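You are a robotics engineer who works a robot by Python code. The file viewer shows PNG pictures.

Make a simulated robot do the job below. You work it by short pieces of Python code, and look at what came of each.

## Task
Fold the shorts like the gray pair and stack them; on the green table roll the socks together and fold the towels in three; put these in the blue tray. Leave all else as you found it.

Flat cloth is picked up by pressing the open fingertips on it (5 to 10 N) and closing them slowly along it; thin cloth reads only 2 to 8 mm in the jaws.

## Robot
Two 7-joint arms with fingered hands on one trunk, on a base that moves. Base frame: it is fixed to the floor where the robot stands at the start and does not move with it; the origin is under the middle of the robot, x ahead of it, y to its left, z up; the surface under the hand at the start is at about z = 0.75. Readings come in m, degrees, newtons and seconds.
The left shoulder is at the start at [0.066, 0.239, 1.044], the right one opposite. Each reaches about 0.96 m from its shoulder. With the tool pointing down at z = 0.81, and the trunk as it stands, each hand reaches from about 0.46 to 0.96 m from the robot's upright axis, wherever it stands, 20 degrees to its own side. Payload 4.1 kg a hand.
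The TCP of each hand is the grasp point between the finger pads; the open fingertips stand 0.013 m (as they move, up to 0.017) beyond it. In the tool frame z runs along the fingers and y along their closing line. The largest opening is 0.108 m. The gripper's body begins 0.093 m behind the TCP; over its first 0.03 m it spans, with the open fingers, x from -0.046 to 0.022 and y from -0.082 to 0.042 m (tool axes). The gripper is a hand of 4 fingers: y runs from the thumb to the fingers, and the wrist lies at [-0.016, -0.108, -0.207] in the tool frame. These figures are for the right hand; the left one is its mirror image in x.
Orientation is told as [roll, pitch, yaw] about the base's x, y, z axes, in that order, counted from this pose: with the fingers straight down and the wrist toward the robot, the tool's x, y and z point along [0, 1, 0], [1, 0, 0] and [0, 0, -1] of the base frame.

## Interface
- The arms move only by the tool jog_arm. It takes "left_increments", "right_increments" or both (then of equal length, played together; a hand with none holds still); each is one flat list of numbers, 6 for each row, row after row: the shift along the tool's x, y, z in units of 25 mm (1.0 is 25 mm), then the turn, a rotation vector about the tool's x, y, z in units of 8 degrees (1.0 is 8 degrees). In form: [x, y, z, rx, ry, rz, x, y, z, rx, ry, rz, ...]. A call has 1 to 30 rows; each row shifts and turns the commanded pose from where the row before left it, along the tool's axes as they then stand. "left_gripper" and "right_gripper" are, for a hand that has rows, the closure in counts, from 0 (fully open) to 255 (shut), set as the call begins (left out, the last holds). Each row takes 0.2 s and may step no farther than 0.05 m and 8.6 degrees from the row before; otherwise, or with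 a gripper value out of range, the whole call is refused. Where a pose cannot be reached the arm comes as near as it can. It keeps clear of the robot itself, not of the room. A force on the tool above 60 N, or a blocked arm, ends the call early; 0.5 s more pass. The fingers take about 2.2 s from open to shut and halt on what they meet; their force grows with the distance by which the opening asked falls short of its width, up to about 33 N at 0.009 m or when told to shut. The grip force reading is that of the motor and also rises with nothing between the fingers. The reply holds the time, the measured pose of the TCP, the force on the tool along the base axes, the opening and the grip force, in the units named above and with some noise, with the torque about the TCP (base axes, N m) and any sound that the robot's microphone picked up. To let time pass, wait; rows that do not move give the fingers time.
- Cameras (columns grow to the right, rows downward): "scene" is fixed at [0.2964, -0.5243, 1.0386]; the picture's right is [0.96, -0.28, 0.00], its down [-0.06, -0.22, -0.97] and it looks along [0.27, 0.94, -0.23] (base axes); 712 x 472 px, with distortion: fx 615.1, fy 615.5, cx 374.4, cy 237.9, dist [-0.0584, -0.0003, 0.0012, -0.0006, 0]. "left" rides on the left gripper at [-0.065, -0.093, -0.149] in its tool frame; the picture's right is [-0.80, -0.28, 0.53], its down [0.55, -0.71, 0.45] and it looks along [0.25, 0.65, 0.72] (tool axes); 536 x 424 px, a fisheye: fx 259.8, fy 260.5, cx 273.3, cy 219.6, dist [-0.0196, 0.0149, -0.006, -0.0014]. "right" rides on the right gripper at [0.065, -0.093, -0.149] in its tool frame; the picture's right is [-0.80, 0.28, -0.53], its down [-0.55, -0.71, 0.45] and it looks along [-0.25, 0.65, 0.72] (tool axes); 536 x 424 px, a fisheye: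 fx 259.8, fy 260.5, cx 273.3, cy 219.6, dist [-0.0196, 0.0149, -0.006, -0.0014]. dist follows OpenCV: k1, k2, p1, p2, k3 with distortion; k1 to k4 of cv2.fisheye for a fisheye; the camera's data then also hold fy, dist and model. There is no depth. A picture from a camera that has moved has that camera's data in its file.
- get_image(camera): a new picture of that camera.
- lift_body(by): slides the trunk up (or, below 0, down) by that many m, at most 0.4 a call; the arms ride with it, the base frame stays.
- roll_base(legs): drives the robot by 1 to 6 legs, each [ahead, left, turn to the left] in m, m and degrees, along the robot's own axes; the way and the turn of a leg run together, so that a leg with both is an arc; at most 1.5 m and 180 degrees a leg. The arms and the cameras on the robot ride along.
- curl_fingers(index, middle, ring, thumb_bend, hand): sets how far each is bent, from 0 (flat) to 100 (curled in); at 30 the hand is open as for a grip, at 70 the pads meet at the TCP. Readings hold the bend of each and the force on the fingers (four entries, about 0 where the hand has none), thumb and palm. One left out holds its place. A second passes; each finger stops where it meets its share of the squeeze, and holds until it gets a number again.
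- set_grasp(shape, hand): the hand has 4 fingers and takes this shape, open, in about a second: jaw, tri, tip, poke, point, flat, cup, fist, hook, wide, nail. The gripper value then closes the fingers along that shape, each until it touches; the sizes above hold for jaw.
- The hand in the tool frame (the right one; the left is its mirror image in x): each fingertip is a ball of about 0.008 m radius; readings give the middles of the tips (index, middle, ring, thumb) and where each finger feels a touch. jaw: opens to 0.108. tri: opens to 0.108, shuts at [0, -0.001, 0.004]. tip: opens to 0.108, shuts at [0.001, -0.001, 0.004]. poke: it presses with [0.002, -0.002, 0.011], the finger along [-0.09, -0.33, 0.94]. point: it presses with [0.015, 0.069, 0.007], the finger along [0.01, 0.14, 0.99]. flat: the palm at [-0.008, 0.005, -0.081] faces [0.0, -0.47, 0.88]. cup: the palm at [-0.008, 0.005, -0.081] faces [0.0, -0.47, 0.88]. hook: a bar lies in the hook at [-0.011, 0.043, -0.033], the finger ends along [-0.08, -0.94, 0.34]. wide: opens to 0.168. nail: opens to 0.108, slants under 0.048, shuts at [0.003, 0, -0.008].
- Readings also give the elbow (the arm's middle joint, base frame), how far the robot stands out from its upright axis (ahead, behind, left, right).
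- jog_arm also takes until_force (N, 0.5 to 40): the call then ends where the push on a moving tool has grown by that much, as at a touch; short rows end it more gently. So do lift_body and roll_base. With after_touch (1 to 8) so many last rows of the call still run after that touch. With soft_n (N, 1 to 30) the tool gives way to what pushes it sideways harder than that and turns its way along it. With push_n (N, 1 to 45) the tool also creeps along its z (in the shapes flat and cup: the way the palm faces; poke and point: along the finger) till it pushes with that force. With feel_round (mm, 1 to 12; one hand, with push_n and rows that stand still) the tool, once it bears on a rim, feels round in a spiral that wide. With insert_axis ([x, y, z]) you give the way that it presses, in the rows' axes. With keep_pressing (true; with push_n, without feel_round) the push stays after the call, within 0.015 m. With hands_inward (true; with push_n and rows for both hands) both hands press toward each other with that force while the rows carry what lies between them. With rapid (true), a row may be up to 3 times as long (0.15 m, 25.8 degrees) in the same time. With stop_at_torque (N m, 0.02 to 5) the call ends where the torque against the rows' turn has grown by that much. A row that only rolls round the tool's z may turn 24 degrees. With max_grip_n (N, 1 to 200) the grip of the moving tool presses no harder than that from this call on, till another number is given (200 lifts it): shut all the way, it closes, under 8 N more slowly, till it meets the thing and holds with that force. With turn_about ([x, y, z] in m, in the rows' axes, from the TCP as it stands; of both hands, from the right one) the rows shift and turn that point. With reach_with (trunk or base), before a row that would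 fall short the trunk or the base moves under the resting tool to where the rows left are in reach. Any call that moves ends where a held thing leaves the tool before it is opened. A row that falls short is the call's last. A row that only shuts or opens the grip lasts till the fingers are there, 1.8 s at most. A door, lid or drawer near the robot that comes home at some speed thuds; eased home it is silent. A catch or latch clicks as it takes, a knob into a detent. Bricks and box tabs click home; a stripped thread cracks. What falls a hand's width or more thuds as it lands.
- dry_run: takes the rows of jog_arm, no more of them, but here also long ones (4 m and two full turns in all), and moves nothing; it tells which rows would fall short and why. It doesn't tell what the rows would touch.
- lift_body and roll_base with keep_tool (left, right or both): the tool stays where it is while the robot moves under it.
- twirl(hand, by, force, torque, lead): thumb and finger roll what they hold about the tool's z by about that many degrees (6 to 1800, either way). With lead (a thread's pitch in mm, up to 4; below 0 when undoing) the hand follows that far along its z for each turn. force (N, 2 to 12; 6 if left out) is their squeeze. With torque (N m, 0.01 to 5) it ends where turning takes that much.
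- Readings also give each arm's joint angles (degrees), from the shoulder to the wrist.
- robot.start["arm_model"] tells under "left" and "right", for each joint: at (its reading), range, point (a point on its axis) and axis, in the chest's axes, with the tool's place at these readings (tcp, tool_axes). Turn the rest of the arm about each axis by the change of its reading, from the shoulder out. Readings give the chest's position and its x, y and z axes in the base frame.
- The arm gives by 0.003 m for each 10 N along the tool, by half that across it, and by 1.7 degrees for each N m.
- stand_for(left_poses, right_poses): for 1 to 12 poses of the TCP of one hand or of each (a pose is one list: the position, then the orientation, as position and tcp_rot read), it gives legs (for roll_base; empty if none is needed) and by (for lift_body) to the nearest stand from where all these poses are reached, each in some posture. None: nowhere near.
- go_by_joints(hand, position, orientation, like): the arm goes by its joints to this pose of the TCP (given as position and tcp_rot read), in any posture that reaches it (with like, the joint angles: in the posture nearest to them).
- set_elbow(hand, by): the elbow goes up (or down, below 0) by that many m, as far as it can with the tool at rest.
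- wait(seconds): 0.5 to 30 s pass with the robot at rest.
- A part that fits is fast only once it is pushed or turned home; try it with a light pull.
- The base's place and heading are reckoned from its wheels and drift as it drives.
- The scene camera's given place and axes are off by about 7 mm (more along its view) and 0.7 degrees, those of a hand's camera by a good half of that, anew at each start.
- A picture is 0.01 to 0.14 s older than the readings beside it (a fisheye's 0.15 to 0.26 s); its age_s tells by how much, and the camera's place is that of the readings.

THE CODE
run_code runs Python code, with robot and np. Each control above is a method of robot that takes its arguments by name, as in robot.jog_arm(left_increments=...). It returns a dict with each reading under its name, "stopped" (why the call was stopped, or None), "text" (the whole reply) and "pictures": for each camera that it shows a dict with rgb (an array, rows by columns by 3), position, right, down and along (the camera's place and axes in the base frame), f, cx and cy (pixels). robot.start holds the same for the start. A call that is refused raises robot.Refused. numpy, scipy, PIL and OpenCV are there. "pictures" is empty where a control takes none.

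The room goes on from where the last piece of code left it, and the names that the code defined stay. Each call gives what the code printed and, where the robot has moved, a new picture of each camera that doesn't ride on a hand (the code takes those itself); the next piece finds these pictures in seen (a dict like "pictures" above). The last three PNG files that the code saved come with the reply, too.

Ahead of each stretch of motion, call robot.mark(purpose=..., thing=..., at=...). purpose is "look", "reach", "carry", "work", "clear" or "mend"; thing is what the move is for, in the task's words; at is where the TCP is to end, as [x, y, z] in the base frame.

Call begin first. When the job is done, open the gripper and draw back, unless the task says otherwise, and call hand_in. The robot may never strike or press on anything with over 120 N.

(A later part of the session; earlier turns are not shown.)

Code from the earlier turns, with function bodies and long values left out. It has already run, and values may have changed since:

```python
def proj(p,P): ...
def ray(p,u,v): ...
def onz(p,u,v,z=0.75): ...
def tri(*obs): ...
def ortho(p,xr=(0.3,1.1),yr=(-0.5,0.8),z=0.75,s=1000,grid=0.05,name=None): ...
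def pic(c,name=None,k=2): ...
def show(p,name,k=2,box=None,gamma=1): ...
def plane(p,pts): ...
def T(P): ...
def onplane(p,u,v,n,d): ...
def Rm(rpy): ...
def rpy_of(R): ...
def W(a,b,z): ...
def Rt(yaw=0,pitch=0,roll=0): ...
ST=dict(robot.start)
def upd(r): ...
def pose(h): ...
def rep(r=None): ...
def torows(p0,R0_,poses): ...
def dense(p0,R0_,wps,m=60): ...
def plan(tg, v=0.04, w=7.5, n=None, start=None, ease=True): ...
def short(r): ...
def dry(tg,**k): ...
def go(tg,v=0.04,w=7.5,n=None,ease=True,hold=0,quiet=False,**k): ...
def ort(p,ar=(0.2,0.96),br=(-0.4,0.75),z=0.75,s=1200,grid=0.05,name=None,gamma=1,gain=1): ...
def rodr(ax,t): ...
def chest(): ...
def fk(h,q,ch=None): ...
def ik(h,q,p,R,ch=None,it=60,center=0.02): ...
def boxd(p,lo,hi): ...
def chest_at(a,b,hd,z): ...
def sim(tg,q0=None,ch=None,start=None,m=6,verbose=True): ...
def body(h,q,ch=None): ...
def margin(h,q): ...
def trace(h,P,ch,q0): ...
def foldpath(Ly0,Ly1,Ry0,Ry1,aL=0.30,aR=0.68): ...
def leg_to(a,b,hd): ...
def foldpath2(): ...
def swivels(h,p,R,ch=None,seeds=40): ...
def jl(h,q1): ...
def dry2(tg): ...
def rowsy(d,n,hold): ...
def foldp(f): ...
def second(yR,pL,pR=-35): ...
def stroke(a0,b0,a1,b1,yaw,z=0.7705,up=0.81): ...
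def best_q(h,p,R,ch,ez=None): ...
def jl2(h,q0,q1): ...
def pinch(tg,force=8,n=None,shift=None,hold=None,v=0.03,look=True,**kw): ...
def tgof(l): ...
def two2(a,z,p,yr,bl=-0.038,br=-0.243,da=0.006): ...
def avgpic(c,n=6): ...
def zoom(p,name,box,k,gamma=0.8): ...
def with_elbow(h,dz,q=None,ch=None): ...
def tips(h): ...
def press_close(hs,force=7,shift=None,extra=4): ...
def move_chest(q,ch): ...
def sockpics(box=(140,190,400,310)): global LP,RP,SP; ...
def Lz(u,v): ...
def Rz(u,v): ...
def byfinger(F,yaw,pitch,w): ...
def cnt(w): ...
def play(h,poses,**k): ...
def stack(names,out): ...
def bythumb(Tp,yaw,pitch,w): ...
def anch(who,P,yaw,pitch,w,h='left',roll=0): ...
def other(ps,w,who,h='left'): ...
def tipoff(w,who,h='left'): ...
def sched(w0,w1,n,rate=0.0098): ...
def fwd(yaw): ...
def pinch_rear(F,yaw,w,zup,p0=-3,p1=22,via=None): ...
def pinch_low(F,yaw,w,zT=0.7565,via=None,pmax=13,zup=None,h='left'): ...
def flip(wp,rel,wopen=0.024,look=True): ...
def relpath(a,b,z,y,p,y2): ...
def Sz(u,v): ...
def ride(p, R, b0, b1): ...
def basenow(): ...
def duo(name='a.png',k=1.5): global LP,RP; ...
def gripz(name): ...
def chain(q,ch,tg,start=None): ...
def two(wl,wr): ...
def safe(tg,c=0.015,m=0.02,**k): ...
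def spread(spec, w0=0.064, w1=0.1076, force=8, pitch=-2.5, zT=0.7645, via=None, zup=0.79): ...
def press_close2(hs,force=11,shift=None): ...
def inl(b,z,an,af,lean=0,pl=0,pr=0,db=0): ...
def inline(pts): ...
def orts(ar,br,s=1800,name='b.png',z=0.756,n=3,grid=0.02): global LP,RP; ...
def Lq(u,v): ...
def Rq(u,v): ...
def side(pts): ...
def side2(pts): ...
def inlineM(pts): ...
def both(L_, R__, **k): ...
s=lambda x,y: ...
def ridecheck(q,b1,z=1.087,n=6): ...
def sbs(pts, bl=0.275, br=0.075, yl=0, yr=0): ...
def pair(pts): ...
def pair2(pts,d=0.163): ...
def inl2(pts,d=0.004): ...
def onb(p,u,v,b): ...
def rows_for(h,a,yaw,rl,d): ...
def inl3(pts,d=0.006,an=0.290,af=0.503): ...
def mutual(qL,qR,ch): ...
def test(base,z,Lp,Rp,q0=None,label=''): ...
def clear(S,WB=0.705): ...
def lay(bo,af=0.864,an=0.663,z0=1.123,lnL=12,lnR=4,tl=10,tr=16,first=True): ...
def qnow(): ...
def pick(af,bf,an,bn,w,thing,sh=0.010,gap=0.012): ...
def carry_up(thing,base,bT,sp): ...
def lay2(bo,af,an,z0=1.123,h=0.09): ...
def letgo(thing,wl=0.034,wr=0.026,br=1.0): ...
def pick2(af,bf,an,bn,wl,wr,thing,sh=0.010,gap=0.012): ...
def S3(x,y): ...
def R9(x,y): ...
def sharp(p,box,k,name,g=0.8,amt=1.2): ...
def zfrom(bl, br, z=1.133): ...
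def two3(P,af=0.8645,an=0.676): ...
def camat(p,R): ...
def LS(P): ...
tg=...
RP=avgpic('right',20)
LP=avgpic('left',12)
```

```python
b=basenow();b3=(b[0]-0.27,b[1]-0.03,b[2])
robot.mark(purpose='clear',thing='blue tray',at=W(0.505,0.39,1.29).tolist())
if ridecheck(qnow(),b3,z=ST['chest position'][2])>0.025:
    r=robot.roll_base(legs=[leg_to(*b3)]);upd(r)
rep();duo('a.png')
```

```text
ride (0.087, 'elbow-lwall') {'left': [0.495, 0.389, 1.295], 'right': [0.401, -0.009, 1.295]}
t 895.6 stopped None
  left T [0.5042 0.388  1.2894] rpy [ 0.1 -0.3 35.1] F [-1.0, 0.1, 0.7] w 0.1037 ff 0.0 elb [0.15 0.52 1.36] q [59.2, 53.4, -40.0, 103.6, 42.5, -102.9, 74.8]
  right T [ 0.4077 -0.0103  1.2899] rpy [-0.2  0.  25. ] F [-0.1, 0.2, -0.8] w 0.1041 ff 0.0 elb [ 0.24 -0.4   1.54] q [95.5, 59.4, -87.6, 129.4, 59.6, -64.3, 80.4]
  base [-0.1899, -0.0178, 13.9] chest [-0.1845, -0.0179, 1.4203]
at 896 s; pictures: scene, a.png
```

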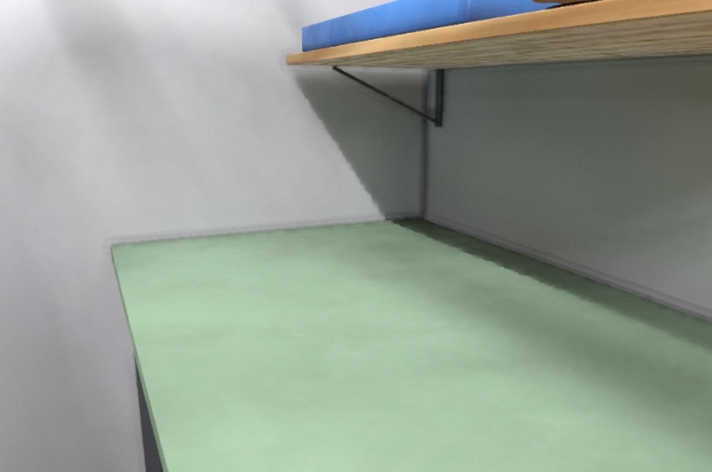

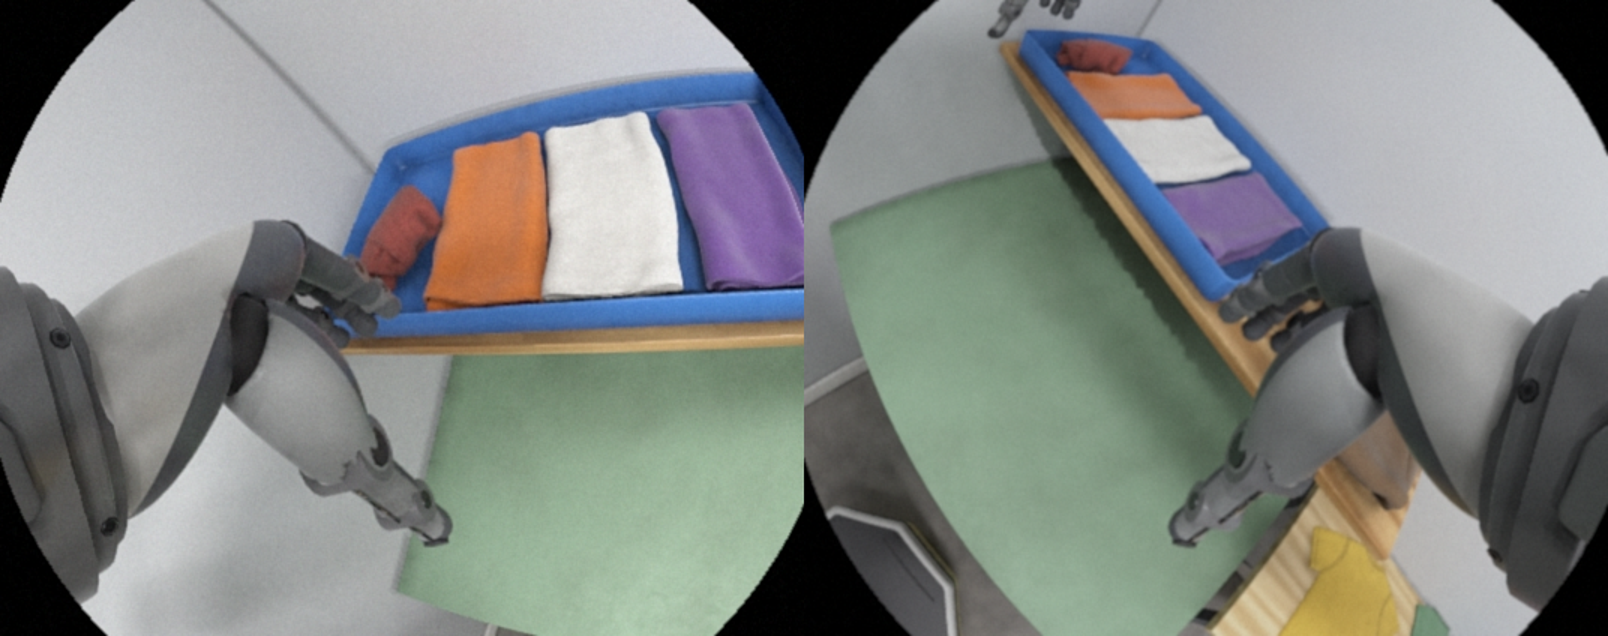

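```python
LP=avgpic('left',24);sharp(LP,(275,170,405,220),12,'a.png',g=0.55,amt=0.9);sharp(LP,(400,165,536,210),12,'b.png',g=0.55,amt=0.9)
```

```text
at 896 s; pictures: a.png, b.png
```

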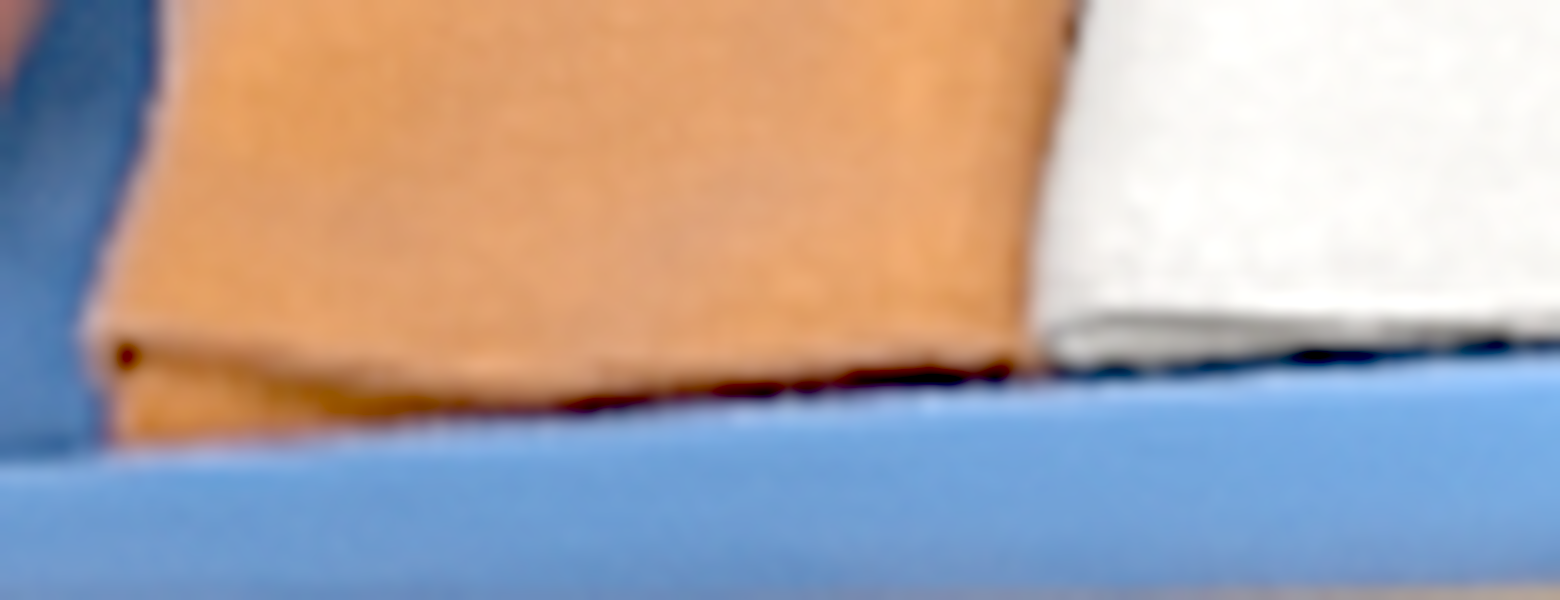

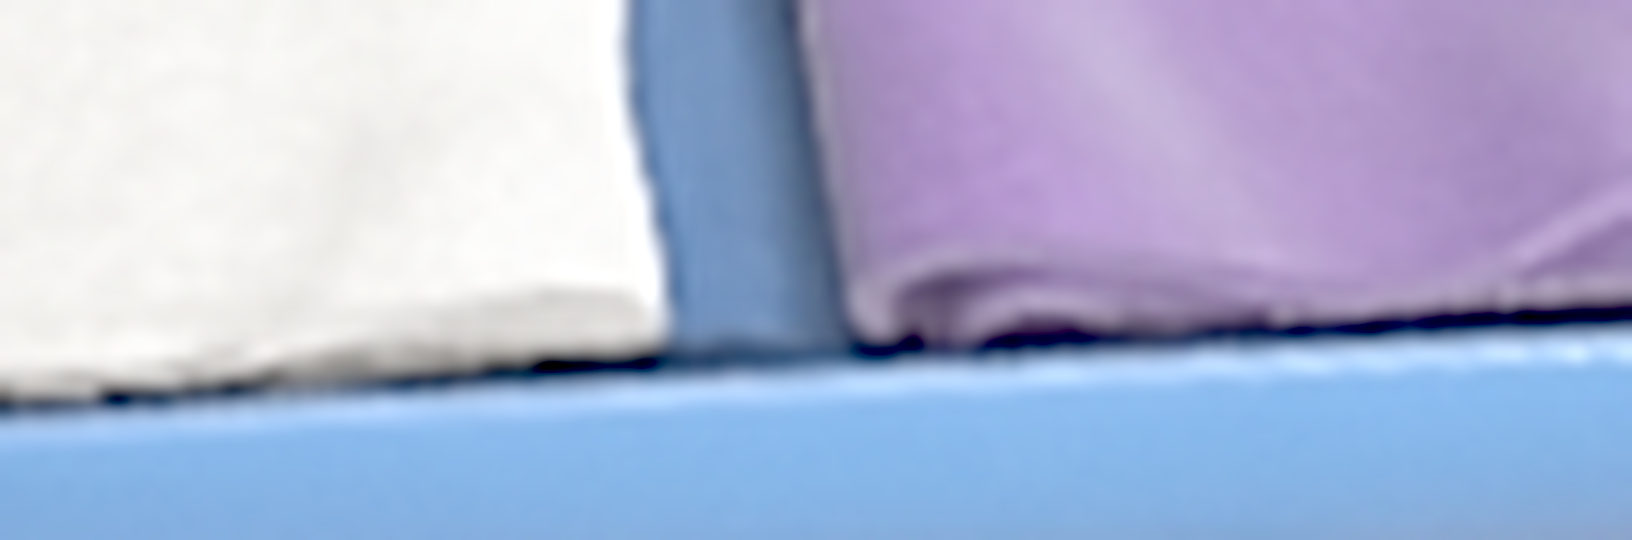

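Request:
hand_in()

```text
Handed in.
```

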